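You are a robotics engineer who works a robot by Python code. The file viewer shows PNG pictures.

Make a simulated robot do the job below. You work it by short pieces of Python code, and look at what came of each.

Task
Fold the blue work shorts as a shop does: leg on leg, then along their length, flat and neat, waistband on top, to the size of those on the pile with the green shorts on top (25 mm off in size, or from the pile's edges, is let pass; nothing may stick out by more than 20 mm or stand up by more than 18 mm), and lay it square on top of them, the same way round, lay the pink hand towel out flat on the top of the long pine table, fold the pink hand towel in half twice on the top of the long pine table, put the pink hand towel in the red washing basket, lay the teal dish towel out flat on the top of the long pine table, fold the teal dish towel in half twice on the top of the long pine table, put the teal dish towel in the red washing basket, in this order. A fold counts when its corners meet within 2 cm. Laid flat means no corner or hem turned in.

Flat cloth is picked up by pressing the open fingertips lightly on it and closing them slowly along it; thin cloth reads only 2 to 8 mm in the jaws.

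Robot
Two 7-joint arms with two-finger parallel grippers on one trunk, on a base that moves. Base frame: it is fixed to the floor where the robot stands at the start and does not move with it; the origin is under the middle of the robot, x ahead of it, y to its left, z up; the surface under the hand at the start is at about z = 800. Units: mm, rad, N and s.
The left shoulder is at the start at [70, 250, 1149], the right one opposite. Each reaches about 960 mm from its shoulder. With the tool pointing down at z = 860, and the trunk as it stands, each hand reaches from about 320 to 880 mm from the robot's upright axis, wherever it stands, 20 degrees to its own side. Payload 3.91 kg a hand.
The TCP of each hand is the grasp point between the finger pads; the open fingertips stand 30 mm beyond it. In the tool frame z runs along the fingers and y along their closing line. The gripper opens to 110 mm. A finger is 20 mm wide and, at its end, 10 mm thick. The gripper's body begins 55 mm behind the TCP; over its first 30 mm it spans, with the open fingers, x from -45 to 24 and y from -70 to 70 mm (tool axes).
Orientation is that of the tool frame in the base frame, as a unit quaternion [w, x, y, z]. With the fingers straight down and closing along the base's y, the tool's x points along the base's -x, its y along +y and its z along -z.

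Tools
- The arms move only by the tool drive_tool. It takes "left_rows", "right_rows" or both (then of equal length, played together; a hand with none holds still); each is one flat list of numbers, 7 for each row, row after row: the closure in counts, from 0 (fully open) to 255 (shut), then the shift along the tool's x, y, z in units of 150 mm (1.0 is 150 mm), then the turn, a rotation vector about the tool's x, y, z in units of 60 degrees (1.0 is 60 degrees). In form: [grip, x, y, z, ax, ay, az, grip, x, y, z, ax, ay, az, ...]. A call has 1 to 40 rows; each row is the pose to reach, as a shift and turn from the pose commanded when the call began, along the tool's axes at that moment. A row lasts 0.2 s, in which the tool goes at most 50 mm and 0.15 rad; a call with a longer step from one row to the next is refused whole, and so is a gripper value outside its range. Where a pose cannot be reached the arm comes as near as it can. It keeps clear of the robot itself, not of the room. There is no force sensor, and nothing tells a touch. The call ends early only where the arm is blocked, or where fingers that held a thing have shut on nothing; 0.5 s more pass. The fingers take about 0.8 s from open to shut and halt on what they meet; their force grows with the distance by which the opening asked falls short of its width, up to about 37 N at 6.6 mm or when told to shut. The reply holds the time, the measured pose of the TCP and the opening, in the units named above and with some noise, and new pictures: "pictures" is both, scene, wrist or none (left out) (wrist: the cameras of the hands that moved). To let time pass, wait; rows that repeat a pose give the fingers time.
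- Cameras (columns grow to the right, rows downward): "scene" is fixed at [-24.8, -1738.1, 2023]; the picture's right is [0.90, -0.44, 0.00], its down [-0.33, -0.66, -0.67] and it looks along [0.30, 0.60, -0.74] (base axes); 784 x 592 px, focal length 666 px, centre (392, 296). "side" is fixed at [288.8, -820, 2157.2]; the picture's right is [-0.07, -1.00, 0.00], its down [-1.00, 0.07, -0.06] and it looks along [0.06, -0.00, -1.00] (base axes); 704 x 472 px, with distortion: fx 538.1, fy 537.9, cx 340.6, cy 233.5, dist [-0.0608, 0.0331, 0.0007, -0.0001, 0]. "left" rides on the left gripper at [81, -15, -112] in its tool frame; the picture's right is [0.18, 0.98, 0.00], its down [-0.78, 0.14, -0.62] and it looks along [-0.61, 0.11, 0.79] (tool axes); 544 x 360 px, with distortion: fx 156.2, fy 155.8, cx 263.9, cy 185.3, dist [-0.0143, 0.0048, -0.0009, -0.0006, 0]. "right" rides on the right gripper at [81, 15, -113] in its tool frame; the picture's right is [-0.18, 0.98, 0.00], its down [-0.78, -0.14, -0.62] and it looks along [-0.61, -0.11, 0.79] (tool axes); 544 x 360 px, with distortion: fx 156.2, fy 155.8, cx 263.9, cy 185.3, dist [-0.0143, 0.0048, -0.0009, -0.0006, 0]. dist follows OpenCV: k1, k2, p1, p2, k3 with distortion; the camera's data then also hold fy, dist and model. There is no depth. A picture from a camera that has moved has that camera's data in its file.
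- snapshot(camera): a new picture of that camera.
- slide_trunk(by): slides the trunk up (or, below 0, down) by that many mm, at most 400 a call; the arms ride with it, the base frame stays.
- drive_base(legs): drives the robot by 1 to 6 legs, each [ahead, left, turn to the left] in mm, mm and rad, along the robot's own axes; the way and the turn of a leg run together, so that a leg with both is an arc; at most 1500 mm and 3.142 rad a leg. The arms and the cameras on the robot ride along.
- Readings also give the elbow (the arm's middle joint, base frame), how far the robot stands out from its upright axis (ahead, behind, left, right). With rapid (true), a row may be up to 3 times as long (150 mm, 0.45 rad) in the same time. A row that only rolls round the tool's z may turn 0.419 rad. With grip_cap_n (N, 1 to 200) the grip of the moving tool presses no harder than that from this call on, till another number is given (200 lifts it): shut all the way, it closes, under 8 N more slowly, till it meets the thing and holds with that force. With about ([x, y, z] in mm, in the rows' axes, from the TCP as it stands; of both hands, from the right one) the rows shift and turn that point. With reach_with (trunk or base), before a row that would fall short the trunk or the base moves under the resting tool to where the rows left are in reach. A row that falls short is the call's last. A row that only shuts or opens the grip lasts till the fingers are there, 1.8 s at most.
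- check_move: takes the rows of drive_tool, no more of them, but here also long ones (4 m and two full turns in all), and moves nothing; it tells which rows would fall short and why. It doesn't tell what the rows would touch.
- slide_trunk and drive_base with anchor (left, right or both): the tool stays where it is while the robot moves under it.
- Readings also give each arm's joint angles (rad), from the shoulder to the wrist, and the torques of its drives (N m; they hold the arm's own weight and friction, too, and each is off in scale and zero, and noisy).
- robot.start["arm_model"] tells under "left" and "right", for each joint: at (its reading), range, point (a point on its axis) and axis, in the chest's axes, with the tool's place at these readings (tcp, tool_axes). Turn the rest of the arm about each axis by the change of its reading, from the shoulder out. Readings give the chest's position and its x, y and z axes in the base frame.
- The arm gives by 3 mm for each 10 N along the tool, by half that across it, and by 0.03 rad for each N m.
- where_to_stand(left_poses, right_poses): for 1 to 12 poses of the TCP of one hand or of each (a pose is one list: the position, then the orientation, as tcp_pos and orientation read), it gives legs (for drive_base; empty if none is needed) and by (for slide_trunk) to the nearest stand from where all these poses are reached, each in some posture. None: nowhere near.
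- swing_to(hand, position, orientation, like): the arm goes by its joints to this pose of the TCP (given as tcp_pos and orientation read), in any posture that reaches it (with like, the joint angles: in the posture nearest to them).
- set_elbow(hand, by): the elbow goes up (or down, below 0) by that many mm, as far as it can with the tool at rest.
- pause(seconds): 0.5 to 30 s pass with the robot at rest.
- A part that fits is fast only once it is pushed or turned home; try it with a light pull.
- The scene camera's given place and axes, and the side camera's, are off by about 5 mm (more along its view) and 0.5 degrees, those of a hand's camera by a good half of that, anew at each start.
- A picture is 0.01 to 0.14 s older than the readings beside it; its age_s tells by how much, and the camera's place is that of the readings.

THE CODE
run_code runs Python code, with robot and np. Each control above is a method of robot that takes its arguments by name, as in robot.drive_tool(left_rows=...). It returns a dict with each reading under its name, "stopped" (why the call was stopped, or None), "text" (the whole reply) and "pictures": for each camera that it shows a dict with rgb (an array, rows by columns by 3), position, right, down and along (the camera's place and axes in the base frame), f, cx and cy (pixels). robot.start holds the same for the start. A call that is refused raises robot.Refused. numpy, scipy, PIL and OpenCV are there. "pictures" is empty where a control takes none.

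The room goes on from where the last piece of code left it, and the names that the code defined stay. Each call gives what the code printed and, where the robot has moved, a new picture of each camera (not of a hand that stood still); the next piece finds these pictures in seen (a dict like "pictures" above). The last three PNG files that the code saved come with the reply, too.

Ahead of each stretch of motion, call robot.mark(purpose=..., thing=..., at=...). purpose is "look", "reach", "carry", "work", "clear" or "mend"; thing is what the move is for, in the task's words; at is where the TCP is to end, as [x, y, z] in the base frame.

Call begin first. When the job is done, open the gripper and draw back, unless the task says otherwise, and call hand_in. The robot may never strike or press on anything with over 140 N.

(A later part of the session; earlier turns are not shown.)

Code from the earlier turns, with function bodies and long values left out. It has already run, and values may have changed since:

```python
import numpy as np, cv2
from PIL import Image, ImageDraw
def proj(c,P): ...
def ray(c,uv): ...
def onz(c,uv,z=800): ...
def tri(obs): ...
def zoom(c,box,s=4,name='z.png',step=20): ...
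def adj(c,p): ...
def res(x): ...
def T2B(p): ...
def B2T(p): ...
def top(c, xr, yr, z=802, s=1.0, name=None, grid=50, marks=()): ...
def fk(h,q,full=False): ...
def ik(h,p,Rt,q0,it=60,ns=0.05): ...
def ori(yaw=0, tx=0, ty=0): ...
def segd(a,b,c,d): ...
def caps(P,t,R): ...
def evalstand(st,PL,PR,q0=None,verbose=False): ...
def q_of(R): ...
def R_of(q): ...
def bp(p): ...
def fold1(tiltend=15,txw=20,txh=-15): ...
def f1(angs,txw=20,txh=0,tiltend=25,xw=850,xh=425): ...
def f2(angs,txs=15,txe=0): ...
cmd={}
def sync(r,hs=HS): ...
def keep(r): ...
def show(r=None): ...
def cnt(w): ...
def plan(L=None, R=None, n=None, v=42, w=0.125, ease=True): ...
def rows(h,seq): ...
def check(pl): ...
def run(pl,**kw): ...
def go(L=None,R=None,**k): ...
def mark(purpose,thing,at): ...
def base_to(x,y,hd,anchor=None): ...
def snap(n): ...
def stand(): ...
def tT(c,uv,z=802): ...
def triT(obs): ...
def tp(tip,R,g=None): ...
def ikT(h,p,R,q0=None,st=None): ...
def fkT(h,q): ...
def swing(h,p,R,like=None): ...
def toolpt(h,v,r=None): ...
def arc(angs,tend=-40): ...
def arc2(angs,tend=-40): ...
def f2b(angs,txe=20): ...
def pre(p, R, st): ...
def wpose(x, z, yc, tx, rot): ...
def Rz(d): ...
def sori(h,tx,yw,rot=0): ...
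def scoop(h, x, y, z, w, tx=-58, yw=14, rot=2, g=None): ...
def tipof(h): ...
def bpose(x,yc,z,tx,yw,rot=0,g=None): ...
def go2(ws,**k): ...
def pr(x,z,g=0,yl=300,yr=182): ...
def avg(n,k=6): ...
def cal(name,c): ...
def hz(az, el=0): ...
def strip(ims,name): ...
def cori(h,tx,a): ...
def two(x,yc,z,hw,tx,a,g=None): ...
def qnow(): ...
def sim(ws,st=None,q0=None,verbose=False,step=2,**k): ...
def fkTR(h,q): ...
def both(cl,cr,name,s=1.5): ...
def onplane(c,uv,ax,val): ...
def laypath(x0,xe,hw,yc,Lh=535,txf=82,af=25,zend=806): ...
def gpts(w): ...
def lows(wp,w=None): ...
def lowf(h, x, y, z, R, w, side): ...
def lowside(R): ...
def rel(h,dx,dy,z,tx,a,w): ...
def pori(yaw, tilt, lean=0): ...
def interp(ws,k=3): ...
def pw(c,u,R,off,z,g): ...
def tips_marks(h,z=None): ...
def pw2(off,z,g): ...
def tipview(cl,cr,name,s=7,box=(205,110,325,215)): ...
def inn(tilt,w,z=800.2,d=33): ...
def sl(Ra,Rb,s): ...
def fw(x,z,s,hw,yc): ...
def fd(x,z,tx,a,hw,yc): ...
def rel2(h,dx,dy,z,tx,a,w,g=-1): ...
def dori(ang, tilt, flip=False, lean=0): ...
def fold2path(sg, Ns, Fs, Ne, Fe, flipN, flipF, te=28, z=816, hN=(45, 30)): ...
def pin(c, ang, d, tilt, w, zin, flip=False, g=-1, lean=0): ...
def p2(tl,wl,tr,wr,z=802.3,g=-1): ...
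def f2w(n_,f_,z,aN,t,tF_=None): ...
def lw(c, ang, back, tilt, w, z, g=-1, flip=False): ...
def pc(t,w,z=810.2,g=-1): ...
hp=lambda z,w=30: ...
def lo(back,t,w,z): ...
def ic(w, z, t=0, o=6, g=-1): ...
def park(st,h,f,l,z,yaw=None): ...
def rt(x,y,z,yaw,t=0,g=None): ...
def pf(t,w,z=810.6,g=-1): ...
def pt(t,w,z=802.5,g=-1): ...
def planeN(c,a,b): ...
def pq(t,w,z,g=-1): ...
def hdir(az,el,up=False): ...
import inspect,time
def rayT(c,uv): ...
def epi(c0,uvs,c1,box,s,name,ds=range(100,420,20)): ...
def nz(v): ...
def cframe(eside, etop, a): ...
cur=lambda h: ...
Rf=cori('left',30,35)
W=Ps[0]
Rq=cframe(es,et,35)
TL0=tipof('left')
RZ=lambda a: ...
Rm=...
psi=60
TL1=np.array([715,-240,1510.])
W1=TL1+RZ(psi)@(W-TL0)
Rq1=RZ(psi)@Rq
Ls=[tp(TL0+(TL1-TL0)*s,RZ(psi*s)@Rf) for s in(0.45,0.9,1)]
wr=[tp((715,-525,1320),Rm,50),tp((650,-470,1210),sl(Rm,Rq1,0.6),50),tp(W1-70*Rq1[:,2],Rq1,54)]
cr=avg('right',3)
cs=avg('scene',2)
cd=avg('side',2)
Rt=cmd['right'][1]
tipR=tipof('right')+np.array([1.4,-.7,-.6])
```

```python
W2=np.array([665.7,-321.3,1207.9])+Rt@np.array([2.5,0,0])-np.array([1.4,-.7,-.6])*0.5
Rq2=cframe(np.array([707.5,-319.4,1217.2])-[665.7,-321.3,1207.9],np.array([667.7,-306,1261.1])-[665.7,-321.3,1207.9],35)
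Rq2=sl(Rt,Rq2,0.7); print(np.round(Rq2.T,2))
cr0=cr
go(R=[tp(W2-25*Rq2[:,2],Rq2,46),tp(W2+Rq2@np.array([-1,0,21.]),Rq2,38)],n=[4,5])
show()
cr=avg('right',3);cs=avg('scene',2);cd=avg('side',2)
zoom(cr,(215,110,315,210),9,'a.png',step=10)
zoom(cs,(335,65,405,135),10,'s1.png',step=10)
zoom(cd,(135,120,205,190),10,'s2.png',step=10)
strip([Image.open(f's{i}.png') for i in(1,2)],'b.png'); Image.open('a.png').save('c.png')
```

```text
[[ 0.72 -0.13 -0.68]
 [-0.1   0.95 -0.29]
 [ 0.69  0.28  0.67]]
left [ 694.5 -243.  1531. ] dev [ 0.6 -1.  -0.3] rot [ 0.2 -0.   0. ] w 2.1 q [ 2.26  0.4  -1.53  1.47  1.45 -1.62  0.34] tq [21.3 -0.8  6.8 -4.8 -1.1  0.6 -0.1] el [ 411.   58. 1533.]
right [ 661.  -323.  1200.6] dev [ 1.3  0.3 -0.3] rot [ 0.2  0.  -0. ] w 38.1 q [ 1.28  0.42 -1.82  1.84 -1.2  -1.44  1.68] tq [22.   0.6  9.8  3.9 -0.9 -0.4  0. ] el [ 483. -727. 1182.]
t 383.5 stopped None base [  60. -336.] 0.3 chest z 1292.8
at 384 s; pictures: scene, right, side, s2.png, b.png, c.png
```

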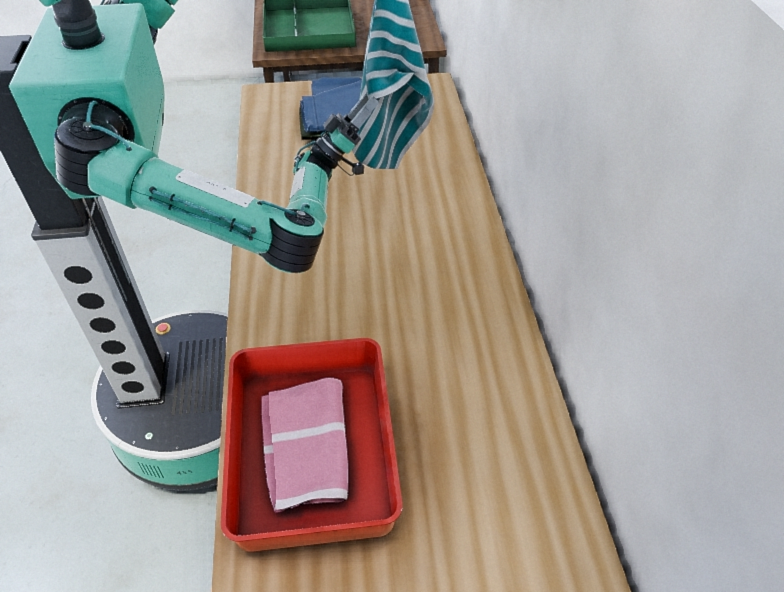

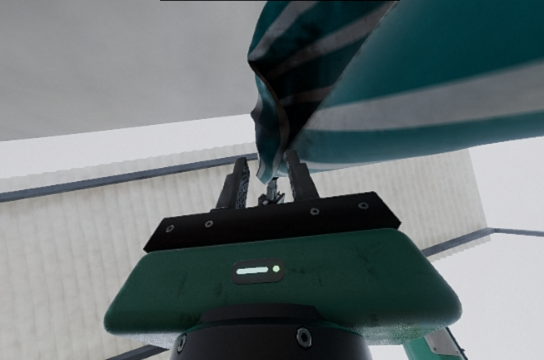

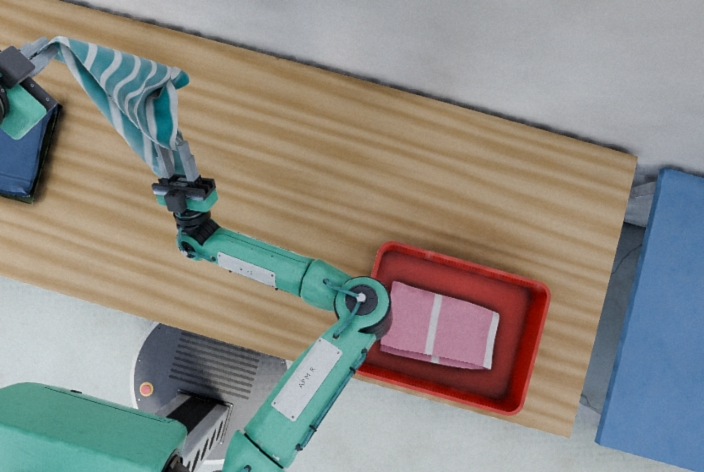

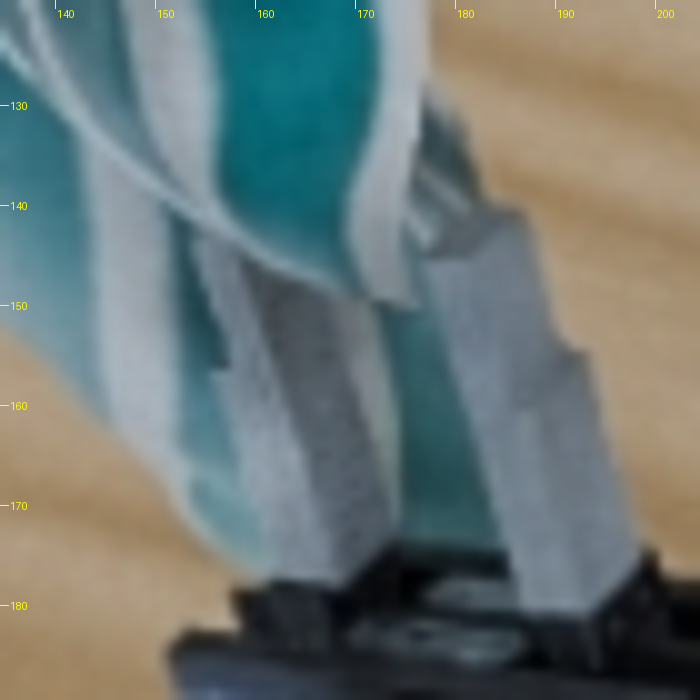

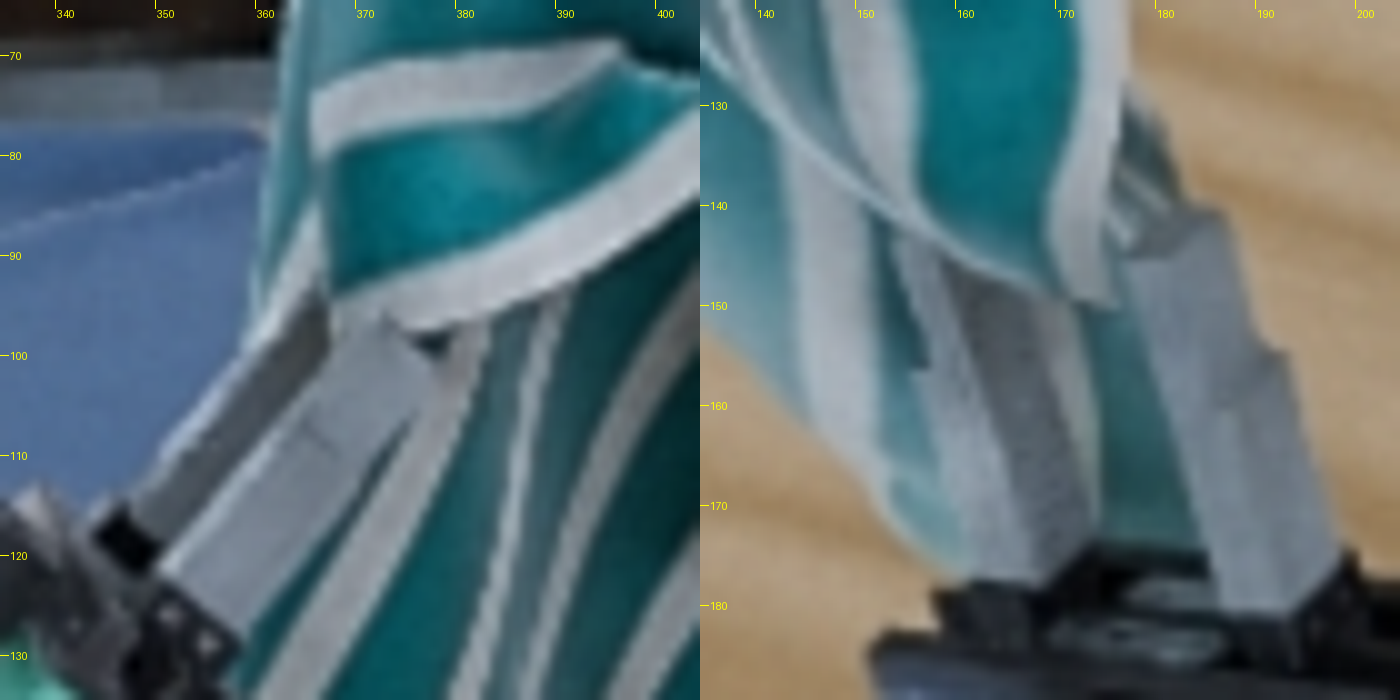

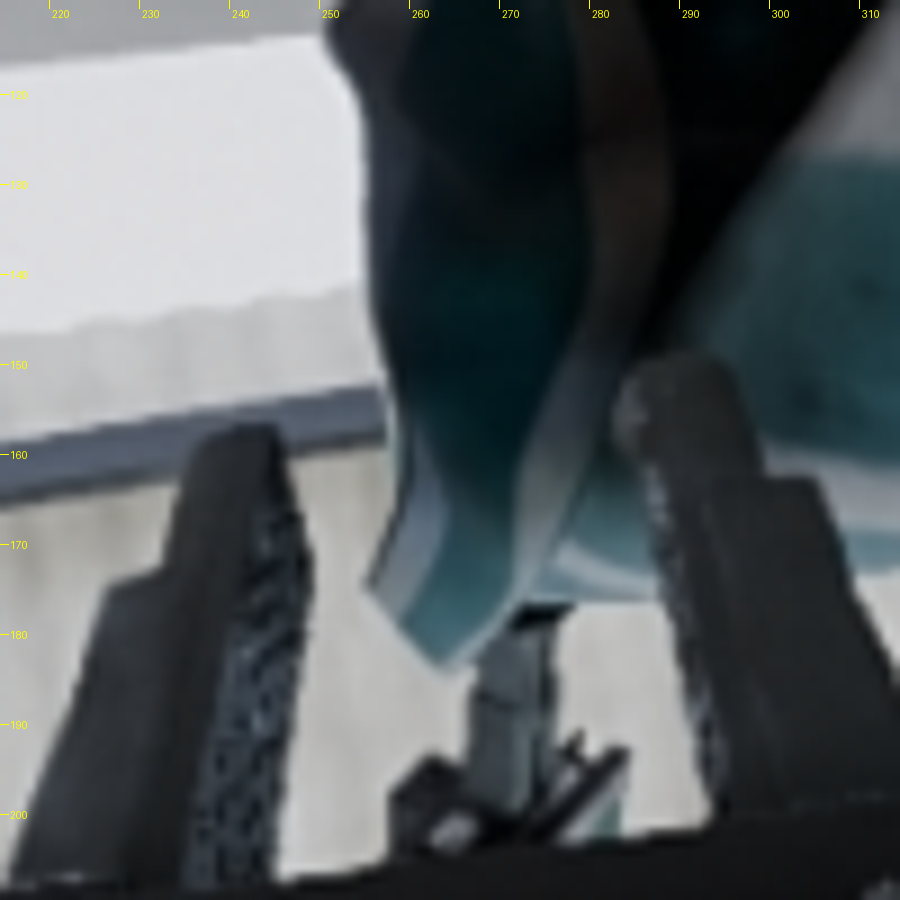

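```python
Rt=cmd['right'][1]; tipR=tipof('right')+np.array([1.3,.3,-.3])
for obs in [[(cr,(255.3,175)),(cd,(176,150))],[(cr,(255.3,175)),(cd,(176,150)),(cs,(368.5,100))],[(cr,(271.5,177)),(cd,(156,142)),(cs,(366,77))]]:
    P=triT(obs); print(P[0],np.round(P[1],1).tolist(),'tool',np.round(Rt.T@(P[0]-tipR),1))
for c,n in((cr,'r'),(cd,'d'),(cs,'s')):
    print(n,[np.round(proj(c,T2B((tipR+Rt@np.array([x,y,0.]))[None]))[0],1).tolist() for y in(-19,19) for x in(-10,10)])
```

```text
[ 670.  -330.4 1211.6] [[-0.5, -0.5], [-0.3, 0.2]] tool [ -0.  -11.2 -18.4]
[ 670.6 -330.6 1214.4] [[-1.0, -0.3], [-0.6, -0.4], [-0.4, 0.3]] tool [ -1.5 -12.2 -16.2]
[ 670.1 -305.7 1254.7] [[-1.1, 1.5], [-1.6, -1.1], [0.4, 1.0]] tool [-32.7  -0.   17.3]
r [[250.6, 173.6], [246.1, 157.4], [285.4, 168.3], [283.5, 151.3]]
d [[173.6, 144.2], [179.7, 138.7], [155.6, 142.5], [161.9, 137.1]]
s [[370.5, 92.8], [377.2, 98.6], [367.3, 88.8], [373.9, 94.4]]
at 384 s; pictures: none, as the robot has not moved
```

```python
t1=tipof('right')+Rq2@np.array([0,-4,5.])
go(R=[tp(t1,Rq2,24)],n=2)
go(R=[tp(t1,Rq2,0)],n=2,grip_cap_n=20)
show()
cr=avg('right',3);cs=avg('scene',2);cd=avg('side',2)
zoom(cs,(335,65,405,135),10,'s1.png',step=10)
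zoom(cd,(135,120,205,190),10,'s2.png',step=10)
strip([Image.open(f's{i}.png') for i in(1,2)],'b.png');zoom(cr,(215,110,315,210),7,'a.png',step=10)
```

```text
left [ 694.5 -243.1 1531.3] dev [ 0.5 -1.1  0. ] rot [ 0.2 -0.   0. ] w 2.1 q [ 2.26  0.4  -1.53  1.47  1.45 -1.62  0.34] tq [20.9 -0.1  6.3 -4.5 -1.2  0.7 -0.1] el [ 411.   58. 1533.]
right [ 664.3 -325.8 1204.7] dev [ 0.8 -0.1 -0.7] rot [ 0.   0.1 -0.1] w 2.1 q [ 1.28  0.43 -1.81  1.84 -1.19 -1.43  1.68] tq [21.8  0.8  9.4  3.8 -1.  -0.3  0.1] el [ 482. -730. 1184.]
t 387.4 stopped None base [  60. -336.] 0.3 chest z 1292.8
at 387 s; pictures: scene, right, side, s2.png, b.png, a.png
```

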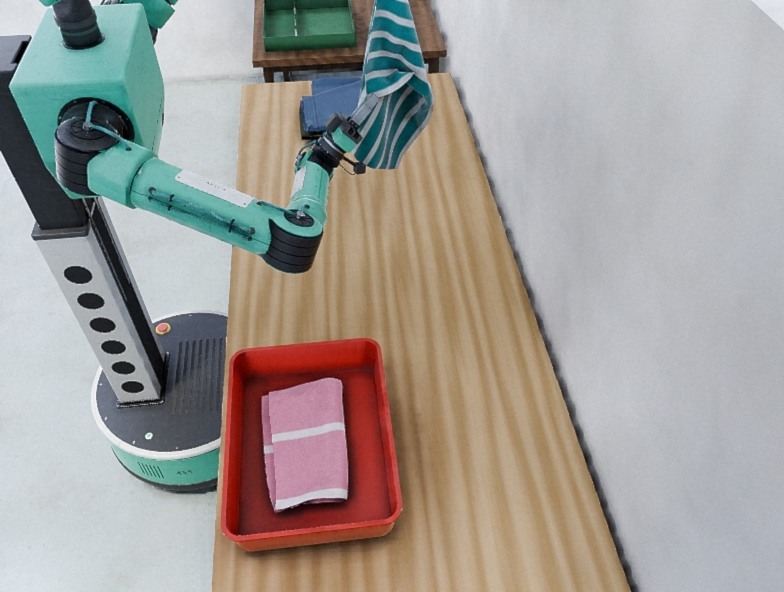

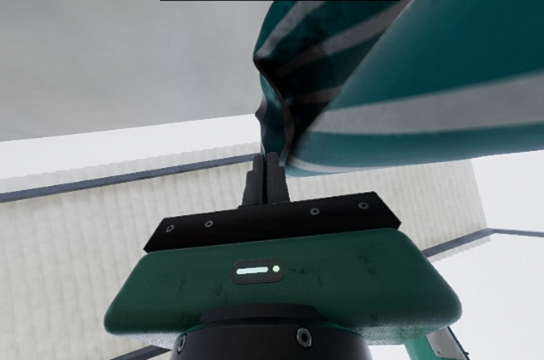

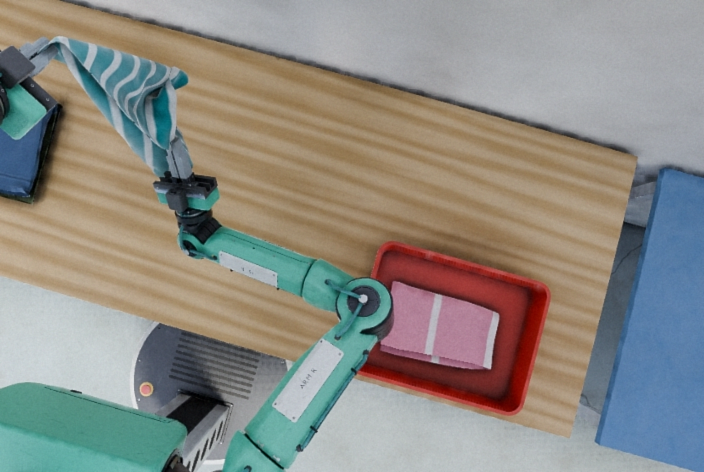

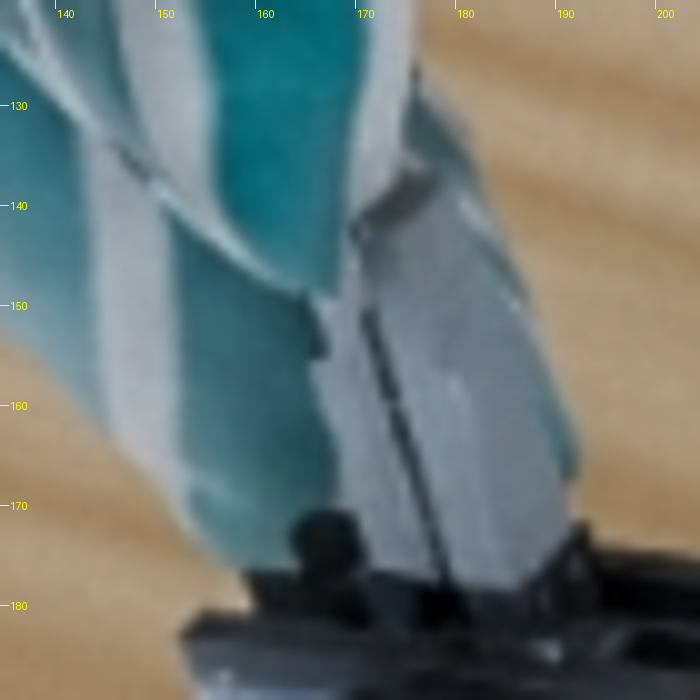

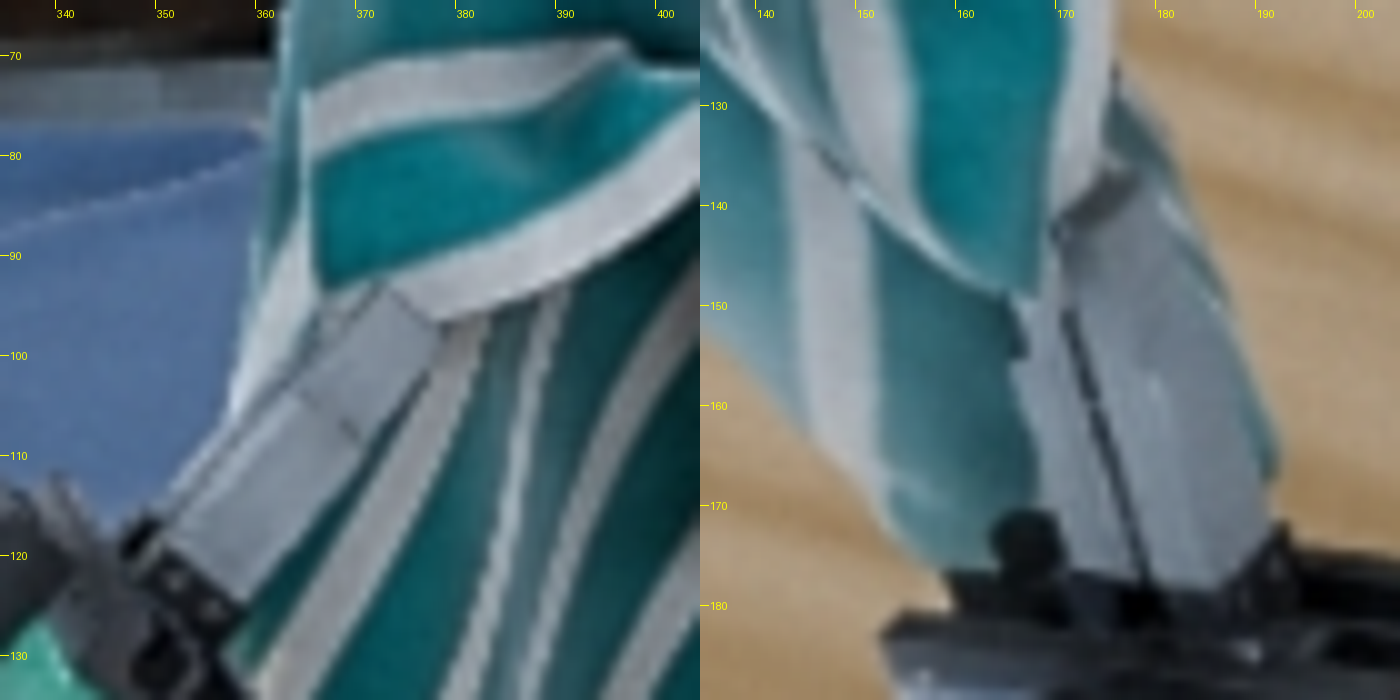

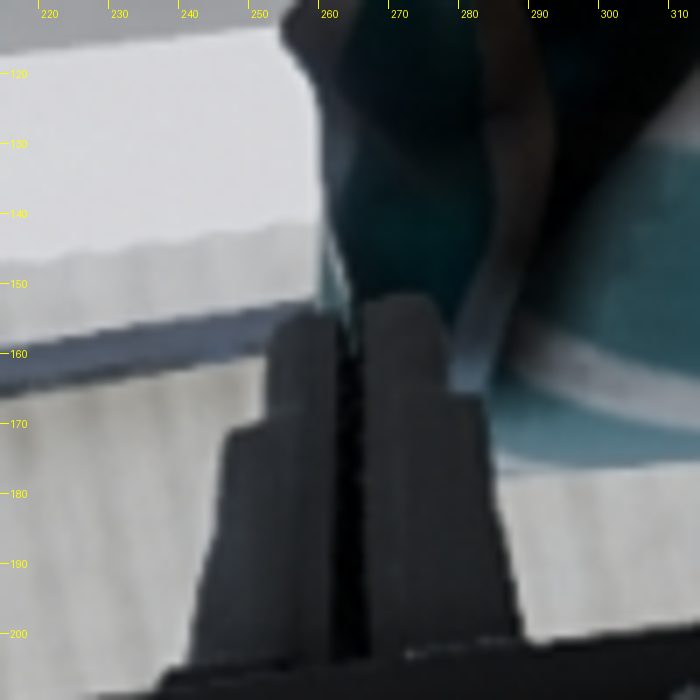

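```python
tl,tr=tipof('left'),tipof('right'); Rl0,Rr0=cmd['left'][1].copy(),cmd['right'][1].copy()
m0=(tl+tr)/2; u0=nz(tr-tl); D0=np.linalg.norm(tr-tl); print(D0)
m1=np.array([720,-330,1410.]); u1=np.array([0,-1,0.]); D1=290
ws=[]
for s in(.25,.5,.75,1):
    om=np.arccos(u0@u1); u=(np.sin((1-s)*om)*u0+np.sin(s*om)*u1)/np.sin(om); D=D0+(D1-D0)*s-25*np.sin(np.pi*s); m=m0+(m1-m0)*s
    RL=sl(Rl0,cori('left',35,35),s); RR=sl(Rr0,cori('right',35,35),s)
    print(s,np.round(RL.T@u,2),np.round(RR.T@-u,2),np.round(RR.T@[0,0,-1],2))
    ws.append((tp(m-u*D/2,RL),tp(m+u*D/2,RR)))
print(sim(ws,verbose=True,step=3))
```

```text
296.4185222367502
0.25 [ 0.01 -0.82  0.57] [-0.74 -0.02  0.68] [ 0.75  0.53 -0.38]
0.5 [-0.37 -0.71  0.59] [-0.81  0.01  0.59] [ 0.74  0.67 -0.03]
0.75 [-0.67 -0.41  0.61] [-0.83  0.02  0.56] [0.64 0.69 0.34]
1 [-0.82 -0.    0.57] [-0.82  0.    0.57] [0.47 0.57 0.67]
 l e0 [ 2.21  0.52 -1.5   1.56  1.47 -1.51  0.16] el[ 409.  100. 1507.] r e0 [ 1.03  0.66 -1.34  2.03 -1.02 -0.82  1.37] el[ 413. -812. 1130.] 293
 l e0 [ 2.12  0.63 -1.42  1.62  1.5  -1.41 -0.07] el[ 408.  138. 1470.] r e0 [ 1.23  0.86 -1.3   2.13 -0.31 -0.55  0.92] el[ 391. -872. 1208.] 276
 l e0 [ 2.    0.71 -1.33  1.65  1.57 -1.32 -0.34] el[ 407.  165. 1430.] r e0 [ 1.66  0.97 -1.48  2.07  0.82 -0.44  0.1 ] el[ 369. -902. 1320.] 286
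 l e0 [ 1.89  0.76 -1.25  1.65  1.66 -1.28 -0.6 ] el[ 409.  180. 1395.] r e0 [ 1.7   0.91 -1.26  1.87  1.57 -0.86 -0.61] el[ 387. -886. 1335.] 305
 l e0 [ 1.79  0.78 -1.18  1.63  1.75 -1.27 -0.84] el[ 413.  185. 1367.] r e0 [ 1.79  0.78 -1.18  1.64  1.74 -1.26 -0.82] el[ 417. -850. 1368.] 315
(0, 276, np.float64(0.38), 266)
at 387 s; pictures: none, as the robot has not moved
```

```python
mark('work','teal dish towel',ws[-1][1][0])
go2(ws,n=[6,5,5,7])
show()
time.sleep(2.5)
cs=avg('scene',2);cd=avg('side',2);cl=avg('left',2);cr=avg('right',2)
zoom(cd,(40,20,340,220),4,'a.png')
zoom(cs,(320,0,480,260),4,'b.png')
both(cl,cr,'c.png')
```

```text
left [ 705.7 -170.1 1430.9] dev [-0.3 -2.3  0.8] rot [-0.  -0.2  0.1] w 2.1 q [ 1.89  0.79 -1.31  1.64  1.81 -1.19 -0.84] tq [20.9 -2.3  7.9 -1.8 -0.6  1.1 -0.1] el [ 398.  191. 1391.]
right [ 707.4 -493.1 1429.3] dev [ 1.5 -0.9 -0.8] rot [ 0.4 -0.   0.2] w 1.8 q [ 2.66  0.6  -2.47  1.64 -0.4   0.67  1.78] tq [17.6 -6.8  7.8 -5.5  0.1 -0.6  0. ] el [ 298. -798. 1584.]
t 393.1 stopped None base [  60. -336.] 0.3 chest z 1293.1
at 395 s; pictures: scene, right, left, side, a.png, b.png, c.png
```

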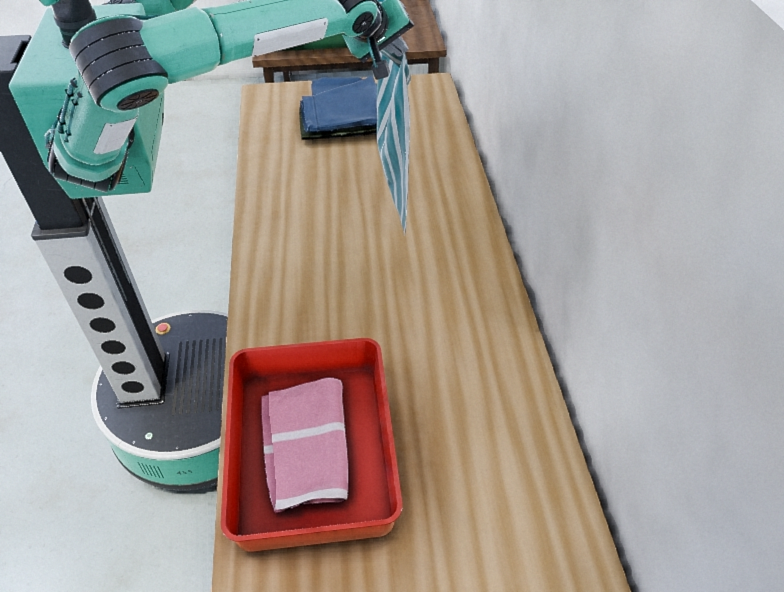

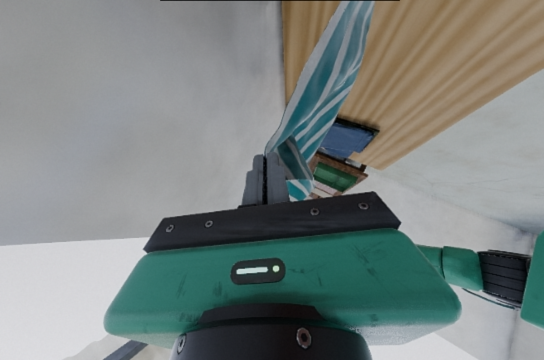

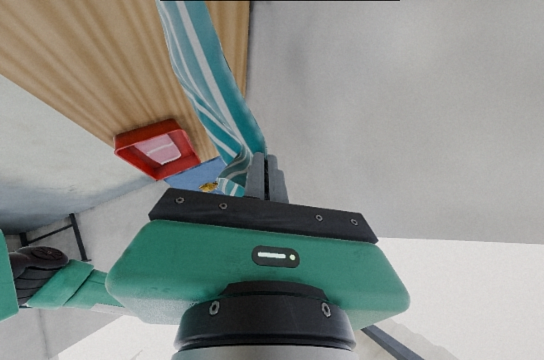

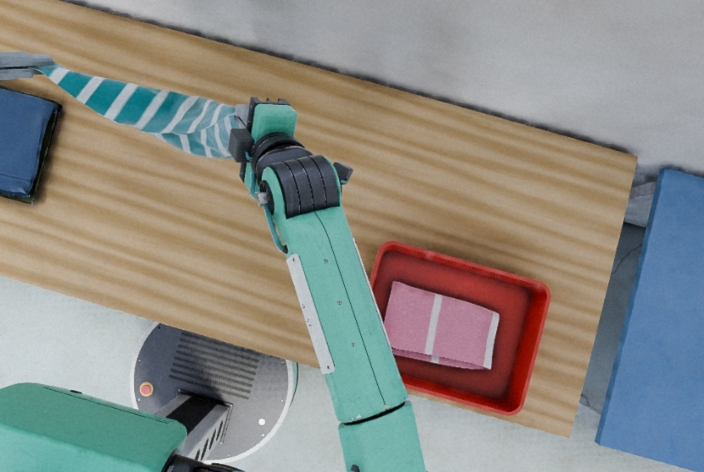

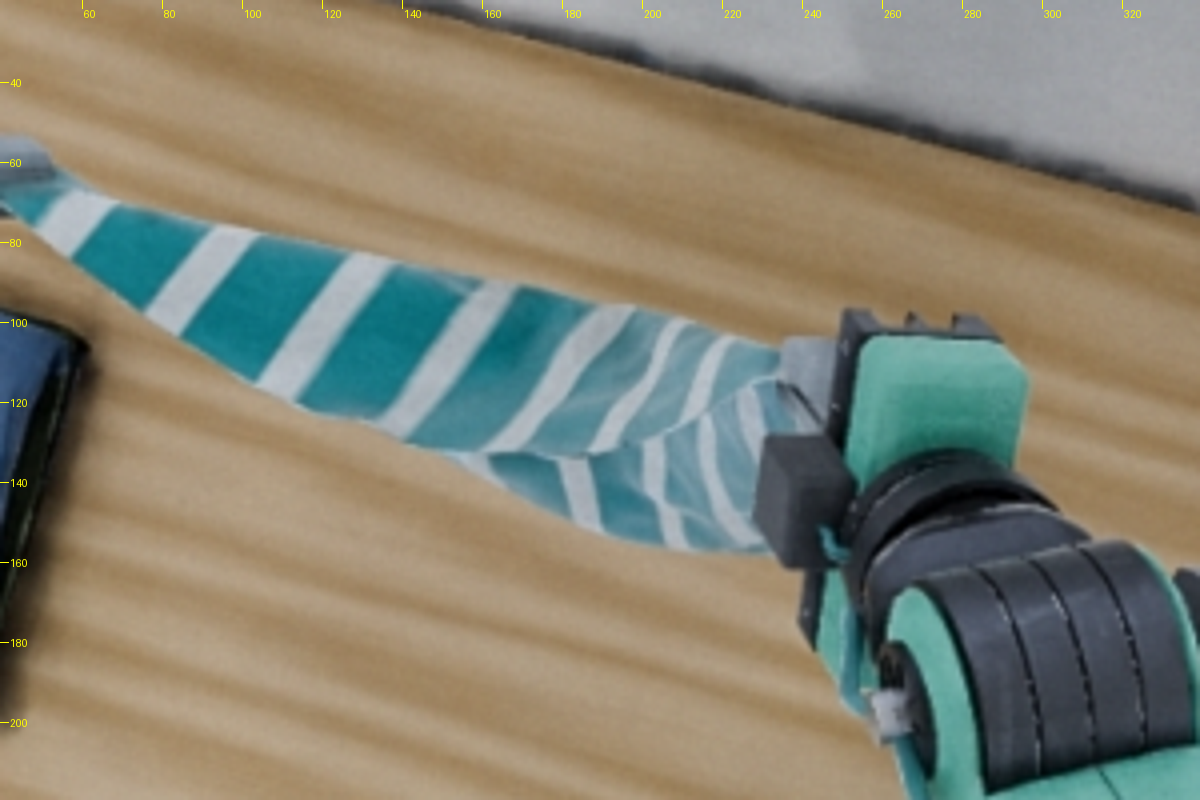

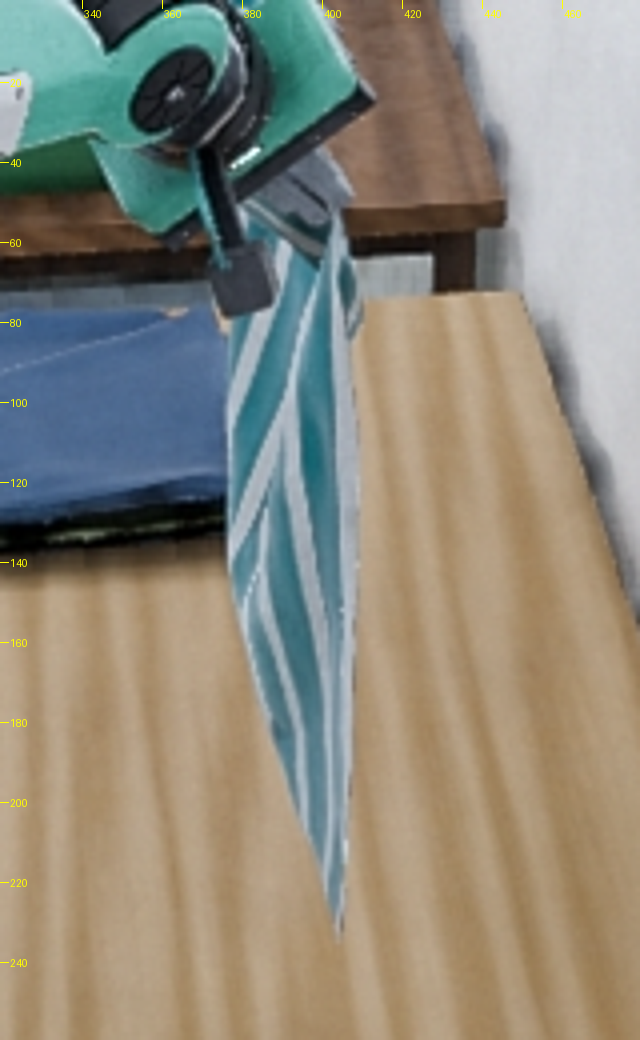

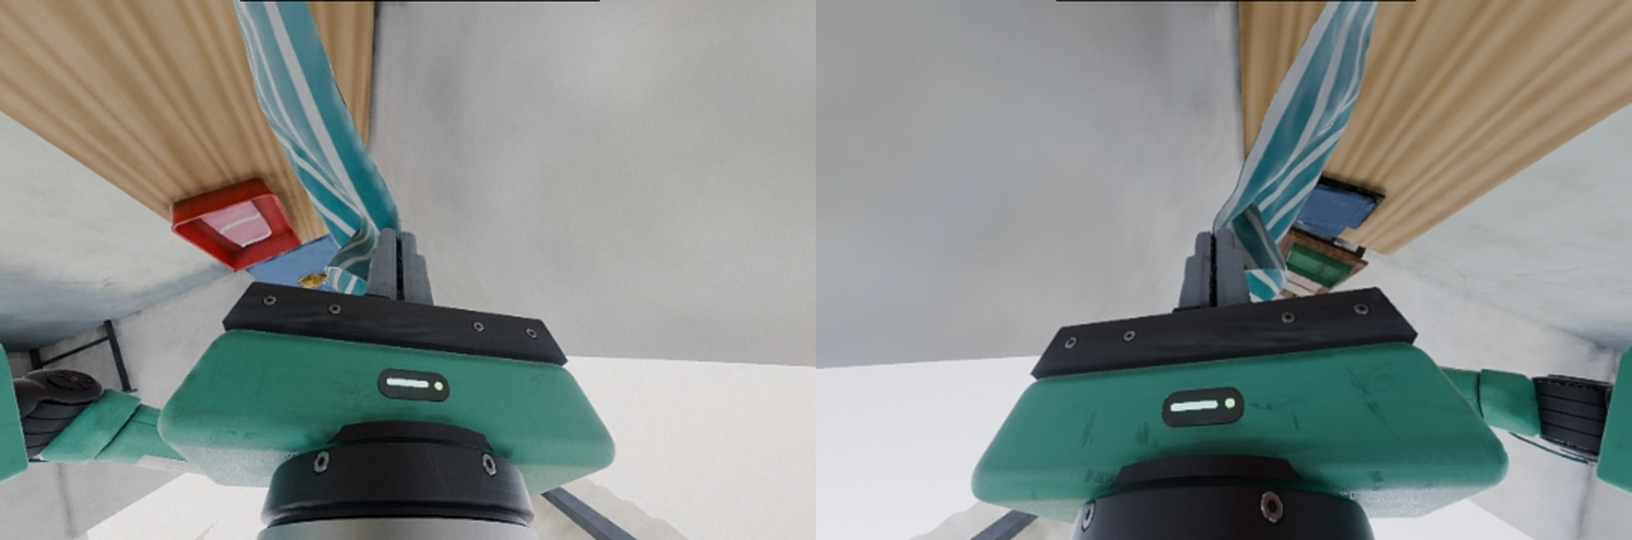

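```python
pts=[(53,81),(80,100),(109,117),(137,126),(163,132),(189,132),(213,123),(233,114)]
P=np.array([tT(cd,p,z) for p,z in zip(pts,(1408,1395,1385,1378,1378,1385,1398,1412))]); print(np.round(P)); print(np.linalg.norm(np.diff(P,axis=0),axis=1))
for z in(880,900,920,940,960,1000): print(z,tT(cs,(404,234),z))
print(tipof('left'),tipof('right'))
```

```text
[[ 695. -199. 1408.]
 [ 680. -238. 1395.]
 [ 669. -283. 1385.]
 [ 668. -324. 1378.]
 [ 669. -365. 1378.]
 [ 678. -405. 1385.]
 [ 697. -439. 1398.]
 [ 714. -467. 1412.]]
[44.33219299 47.04703125 42.06977785 40.44507431 41.52692856 41.54285917
 35.68215718]
880 [ 744.93216239 -415.44950597  880.        ]
900 [ 741.66492721 -437.06643968  900.        ]
920 [ 738.39769204 -458.6833734   920.        ]
940 [ 735.13045686 -480.30030711  940.        ]
960 [ 731.86322169 -501.91724082  960.        ]
1000 [ 725.32875134 -545.15110825 1000.        ]
[ 720. -185. 1410.] [ 720. -475. 1410.]
at 395 s; pictures: none, as the robot has not moved
```

```python
print(stand()); 
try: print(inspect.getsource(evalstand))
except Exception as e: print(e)
hw=154; z0=799+467
def laypath(xe,txe,ae=32):
    x0=xe+497
    return [two(x0,-330,z0+18,hw,68,28),two(x0-47,-330,z0-14,hw,62,30),two(x0-115,-330,z0-62,hw,52,30),two(x0-195,-330,z0-135,hw,42,30),two(xe+150,-330,965,hw,42,30),two(xe+60,-330,870,hw,txe-8,ae),two(xe,-330,813,hw,txe,ae)]
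q=qnow(); 
for st in [(-130,-330,0,1150),(-170,-330,0,1150),(-170,-330,0,1200)]:
  for txe in(45,60):
    ws=[two(800,-330,1330,hw,60,30)]+laypath(323,txe)
    # lead-in: bring the model from the present posture to the new stand
    PL,PR=interp(ws,2)
    print(st,txe,evalstand(st,PL,PR,q,verbose=(st[0]==-170 and st[3]==1150 and txe==60)))
```

```text
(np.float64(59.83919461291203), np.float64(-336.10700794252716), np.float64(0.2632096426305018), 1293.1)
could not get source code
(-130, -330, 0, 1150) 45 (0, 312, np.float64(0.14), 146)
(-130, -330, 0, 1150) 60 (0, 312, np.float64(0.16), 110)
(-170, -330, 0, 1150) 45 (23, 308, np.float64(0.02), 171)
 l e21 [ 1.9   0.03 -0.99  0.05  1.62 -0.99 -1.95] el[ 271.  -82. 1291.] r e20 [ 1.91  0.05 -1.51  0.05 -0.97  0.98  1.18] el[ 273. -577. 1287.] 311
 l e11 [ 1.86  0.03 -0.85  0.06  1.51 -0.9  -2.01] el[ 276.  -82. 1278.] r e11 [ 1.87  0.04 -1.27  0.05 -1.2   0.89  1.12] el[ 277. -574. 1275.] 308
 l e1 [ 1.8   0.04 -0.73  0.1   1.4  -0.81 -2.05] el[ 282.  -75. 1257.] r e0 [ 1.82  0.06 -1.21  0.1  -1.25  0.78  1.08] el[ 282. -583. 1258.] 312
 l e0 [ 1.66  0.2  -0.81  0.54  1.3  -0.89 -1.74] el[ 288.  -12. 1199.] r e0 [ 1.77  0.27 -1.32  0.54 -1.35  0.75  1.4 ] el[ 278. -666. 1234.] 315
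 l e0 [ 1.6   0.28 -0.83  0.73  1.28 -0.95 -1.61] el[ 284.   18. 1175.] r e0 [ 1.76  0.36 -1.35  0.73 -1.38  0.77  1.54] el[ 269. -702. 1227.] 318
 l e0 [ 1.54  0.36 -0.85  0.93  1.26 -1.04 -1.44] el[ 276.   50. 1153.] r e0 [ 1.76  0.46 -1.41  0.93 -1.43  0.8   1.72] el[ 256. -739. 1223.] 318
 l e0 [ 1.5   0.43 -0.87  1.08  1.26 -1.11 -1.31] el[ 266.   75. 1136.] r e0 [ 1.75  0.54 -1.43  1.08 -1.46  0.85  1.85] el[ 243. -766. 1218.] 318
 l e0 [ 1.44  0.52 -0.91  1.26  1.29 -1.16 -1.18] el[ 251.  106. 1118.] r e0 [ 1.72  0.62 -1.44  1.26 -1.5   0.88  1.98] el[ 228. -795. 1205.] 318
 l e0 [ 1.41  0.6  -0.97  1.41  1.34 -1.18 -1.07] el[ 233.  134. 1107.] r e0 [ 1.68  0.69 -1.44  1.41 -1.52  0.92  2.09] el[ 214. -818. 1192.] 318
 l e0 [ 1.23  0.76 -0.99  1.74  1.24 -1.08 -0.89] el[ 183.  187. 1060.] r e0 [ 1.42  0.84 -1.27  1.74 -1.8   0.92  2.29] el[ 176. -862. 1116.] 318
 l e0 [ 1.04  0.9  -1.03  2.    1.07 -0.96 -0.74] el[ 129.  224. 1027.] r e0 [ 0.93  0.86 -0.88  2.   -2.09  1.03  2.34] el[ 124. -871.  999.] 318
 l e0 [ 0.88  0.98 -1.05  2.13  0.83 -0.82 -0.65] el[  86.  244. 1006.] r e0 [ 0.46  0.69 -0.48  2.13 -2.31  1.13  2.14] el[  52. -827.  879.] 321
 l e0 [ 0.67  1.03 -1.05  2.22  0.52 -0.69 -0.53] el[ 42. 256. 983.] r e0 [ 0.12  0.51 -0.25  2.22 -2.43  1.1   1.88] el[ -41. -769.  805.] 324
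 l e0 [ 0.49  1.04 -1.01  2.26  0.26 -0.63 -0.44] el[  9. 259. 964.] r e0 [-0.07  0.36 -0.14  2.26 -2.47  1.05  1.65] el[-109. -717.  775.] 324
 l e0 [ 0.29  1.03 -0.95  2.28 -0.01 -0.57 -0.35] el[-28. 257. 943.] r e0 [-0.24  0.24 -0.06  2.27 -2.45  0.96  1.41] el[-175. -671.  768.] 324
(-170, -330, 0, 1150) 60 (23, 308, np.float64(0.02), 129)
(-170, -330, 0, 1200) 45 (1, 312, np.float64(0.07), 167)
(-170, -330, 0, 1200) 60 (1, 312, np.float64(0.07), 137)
at 395 s; pictures: none, as the robot has not moved
```

```python
w1=two(790,-330,1325,152,55,30)
mark('work','teal dish towel',w1[1][0])
go2([w1],n=14)
show()
time.sleep(2)
cs=avg('scene',2);cd=avg('side',2);cl=avg('left',2);cr=avg('right',2)
zoom(cd,(40,0,340,200),4,'a.png')
zoom(cs,(350,0,510,290),4,'b.png')
both(cl,cr,'c.png')
```

```text
left [ 768.7 -165.1 1340.5] dev [-0.1 -2.1  0.6] rot [ 0.2 -0.1 -0.3] w 2.1 q [ 1.74  0.84 -1.43  1.74  1.36 -0.82 -0.82] tq [21.4 -1.2  9.2 -1.3 -0.7  1.2 -0.2] el [ 398.  204. 1345.]
right [ 769.7 -497.8 1339.9] dev [ 0.9 -0.8 -0. ] rot [ 0.1 -0.1  0.1] w 1.8 q [ 2.48  0.62 -2.49  1.76 -1.22  0.2   2.25] tq [20.4 -6.7  8.3 -5.1 -0.2 -0.7  0. ] el [ 345. -805. 1544.]
t 398.8 stopped None base [  60. -336.] 0.3 chest z 1292.6
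at 400 s; pictures: scene, right, left, side, a.png, b.png, c.png
```

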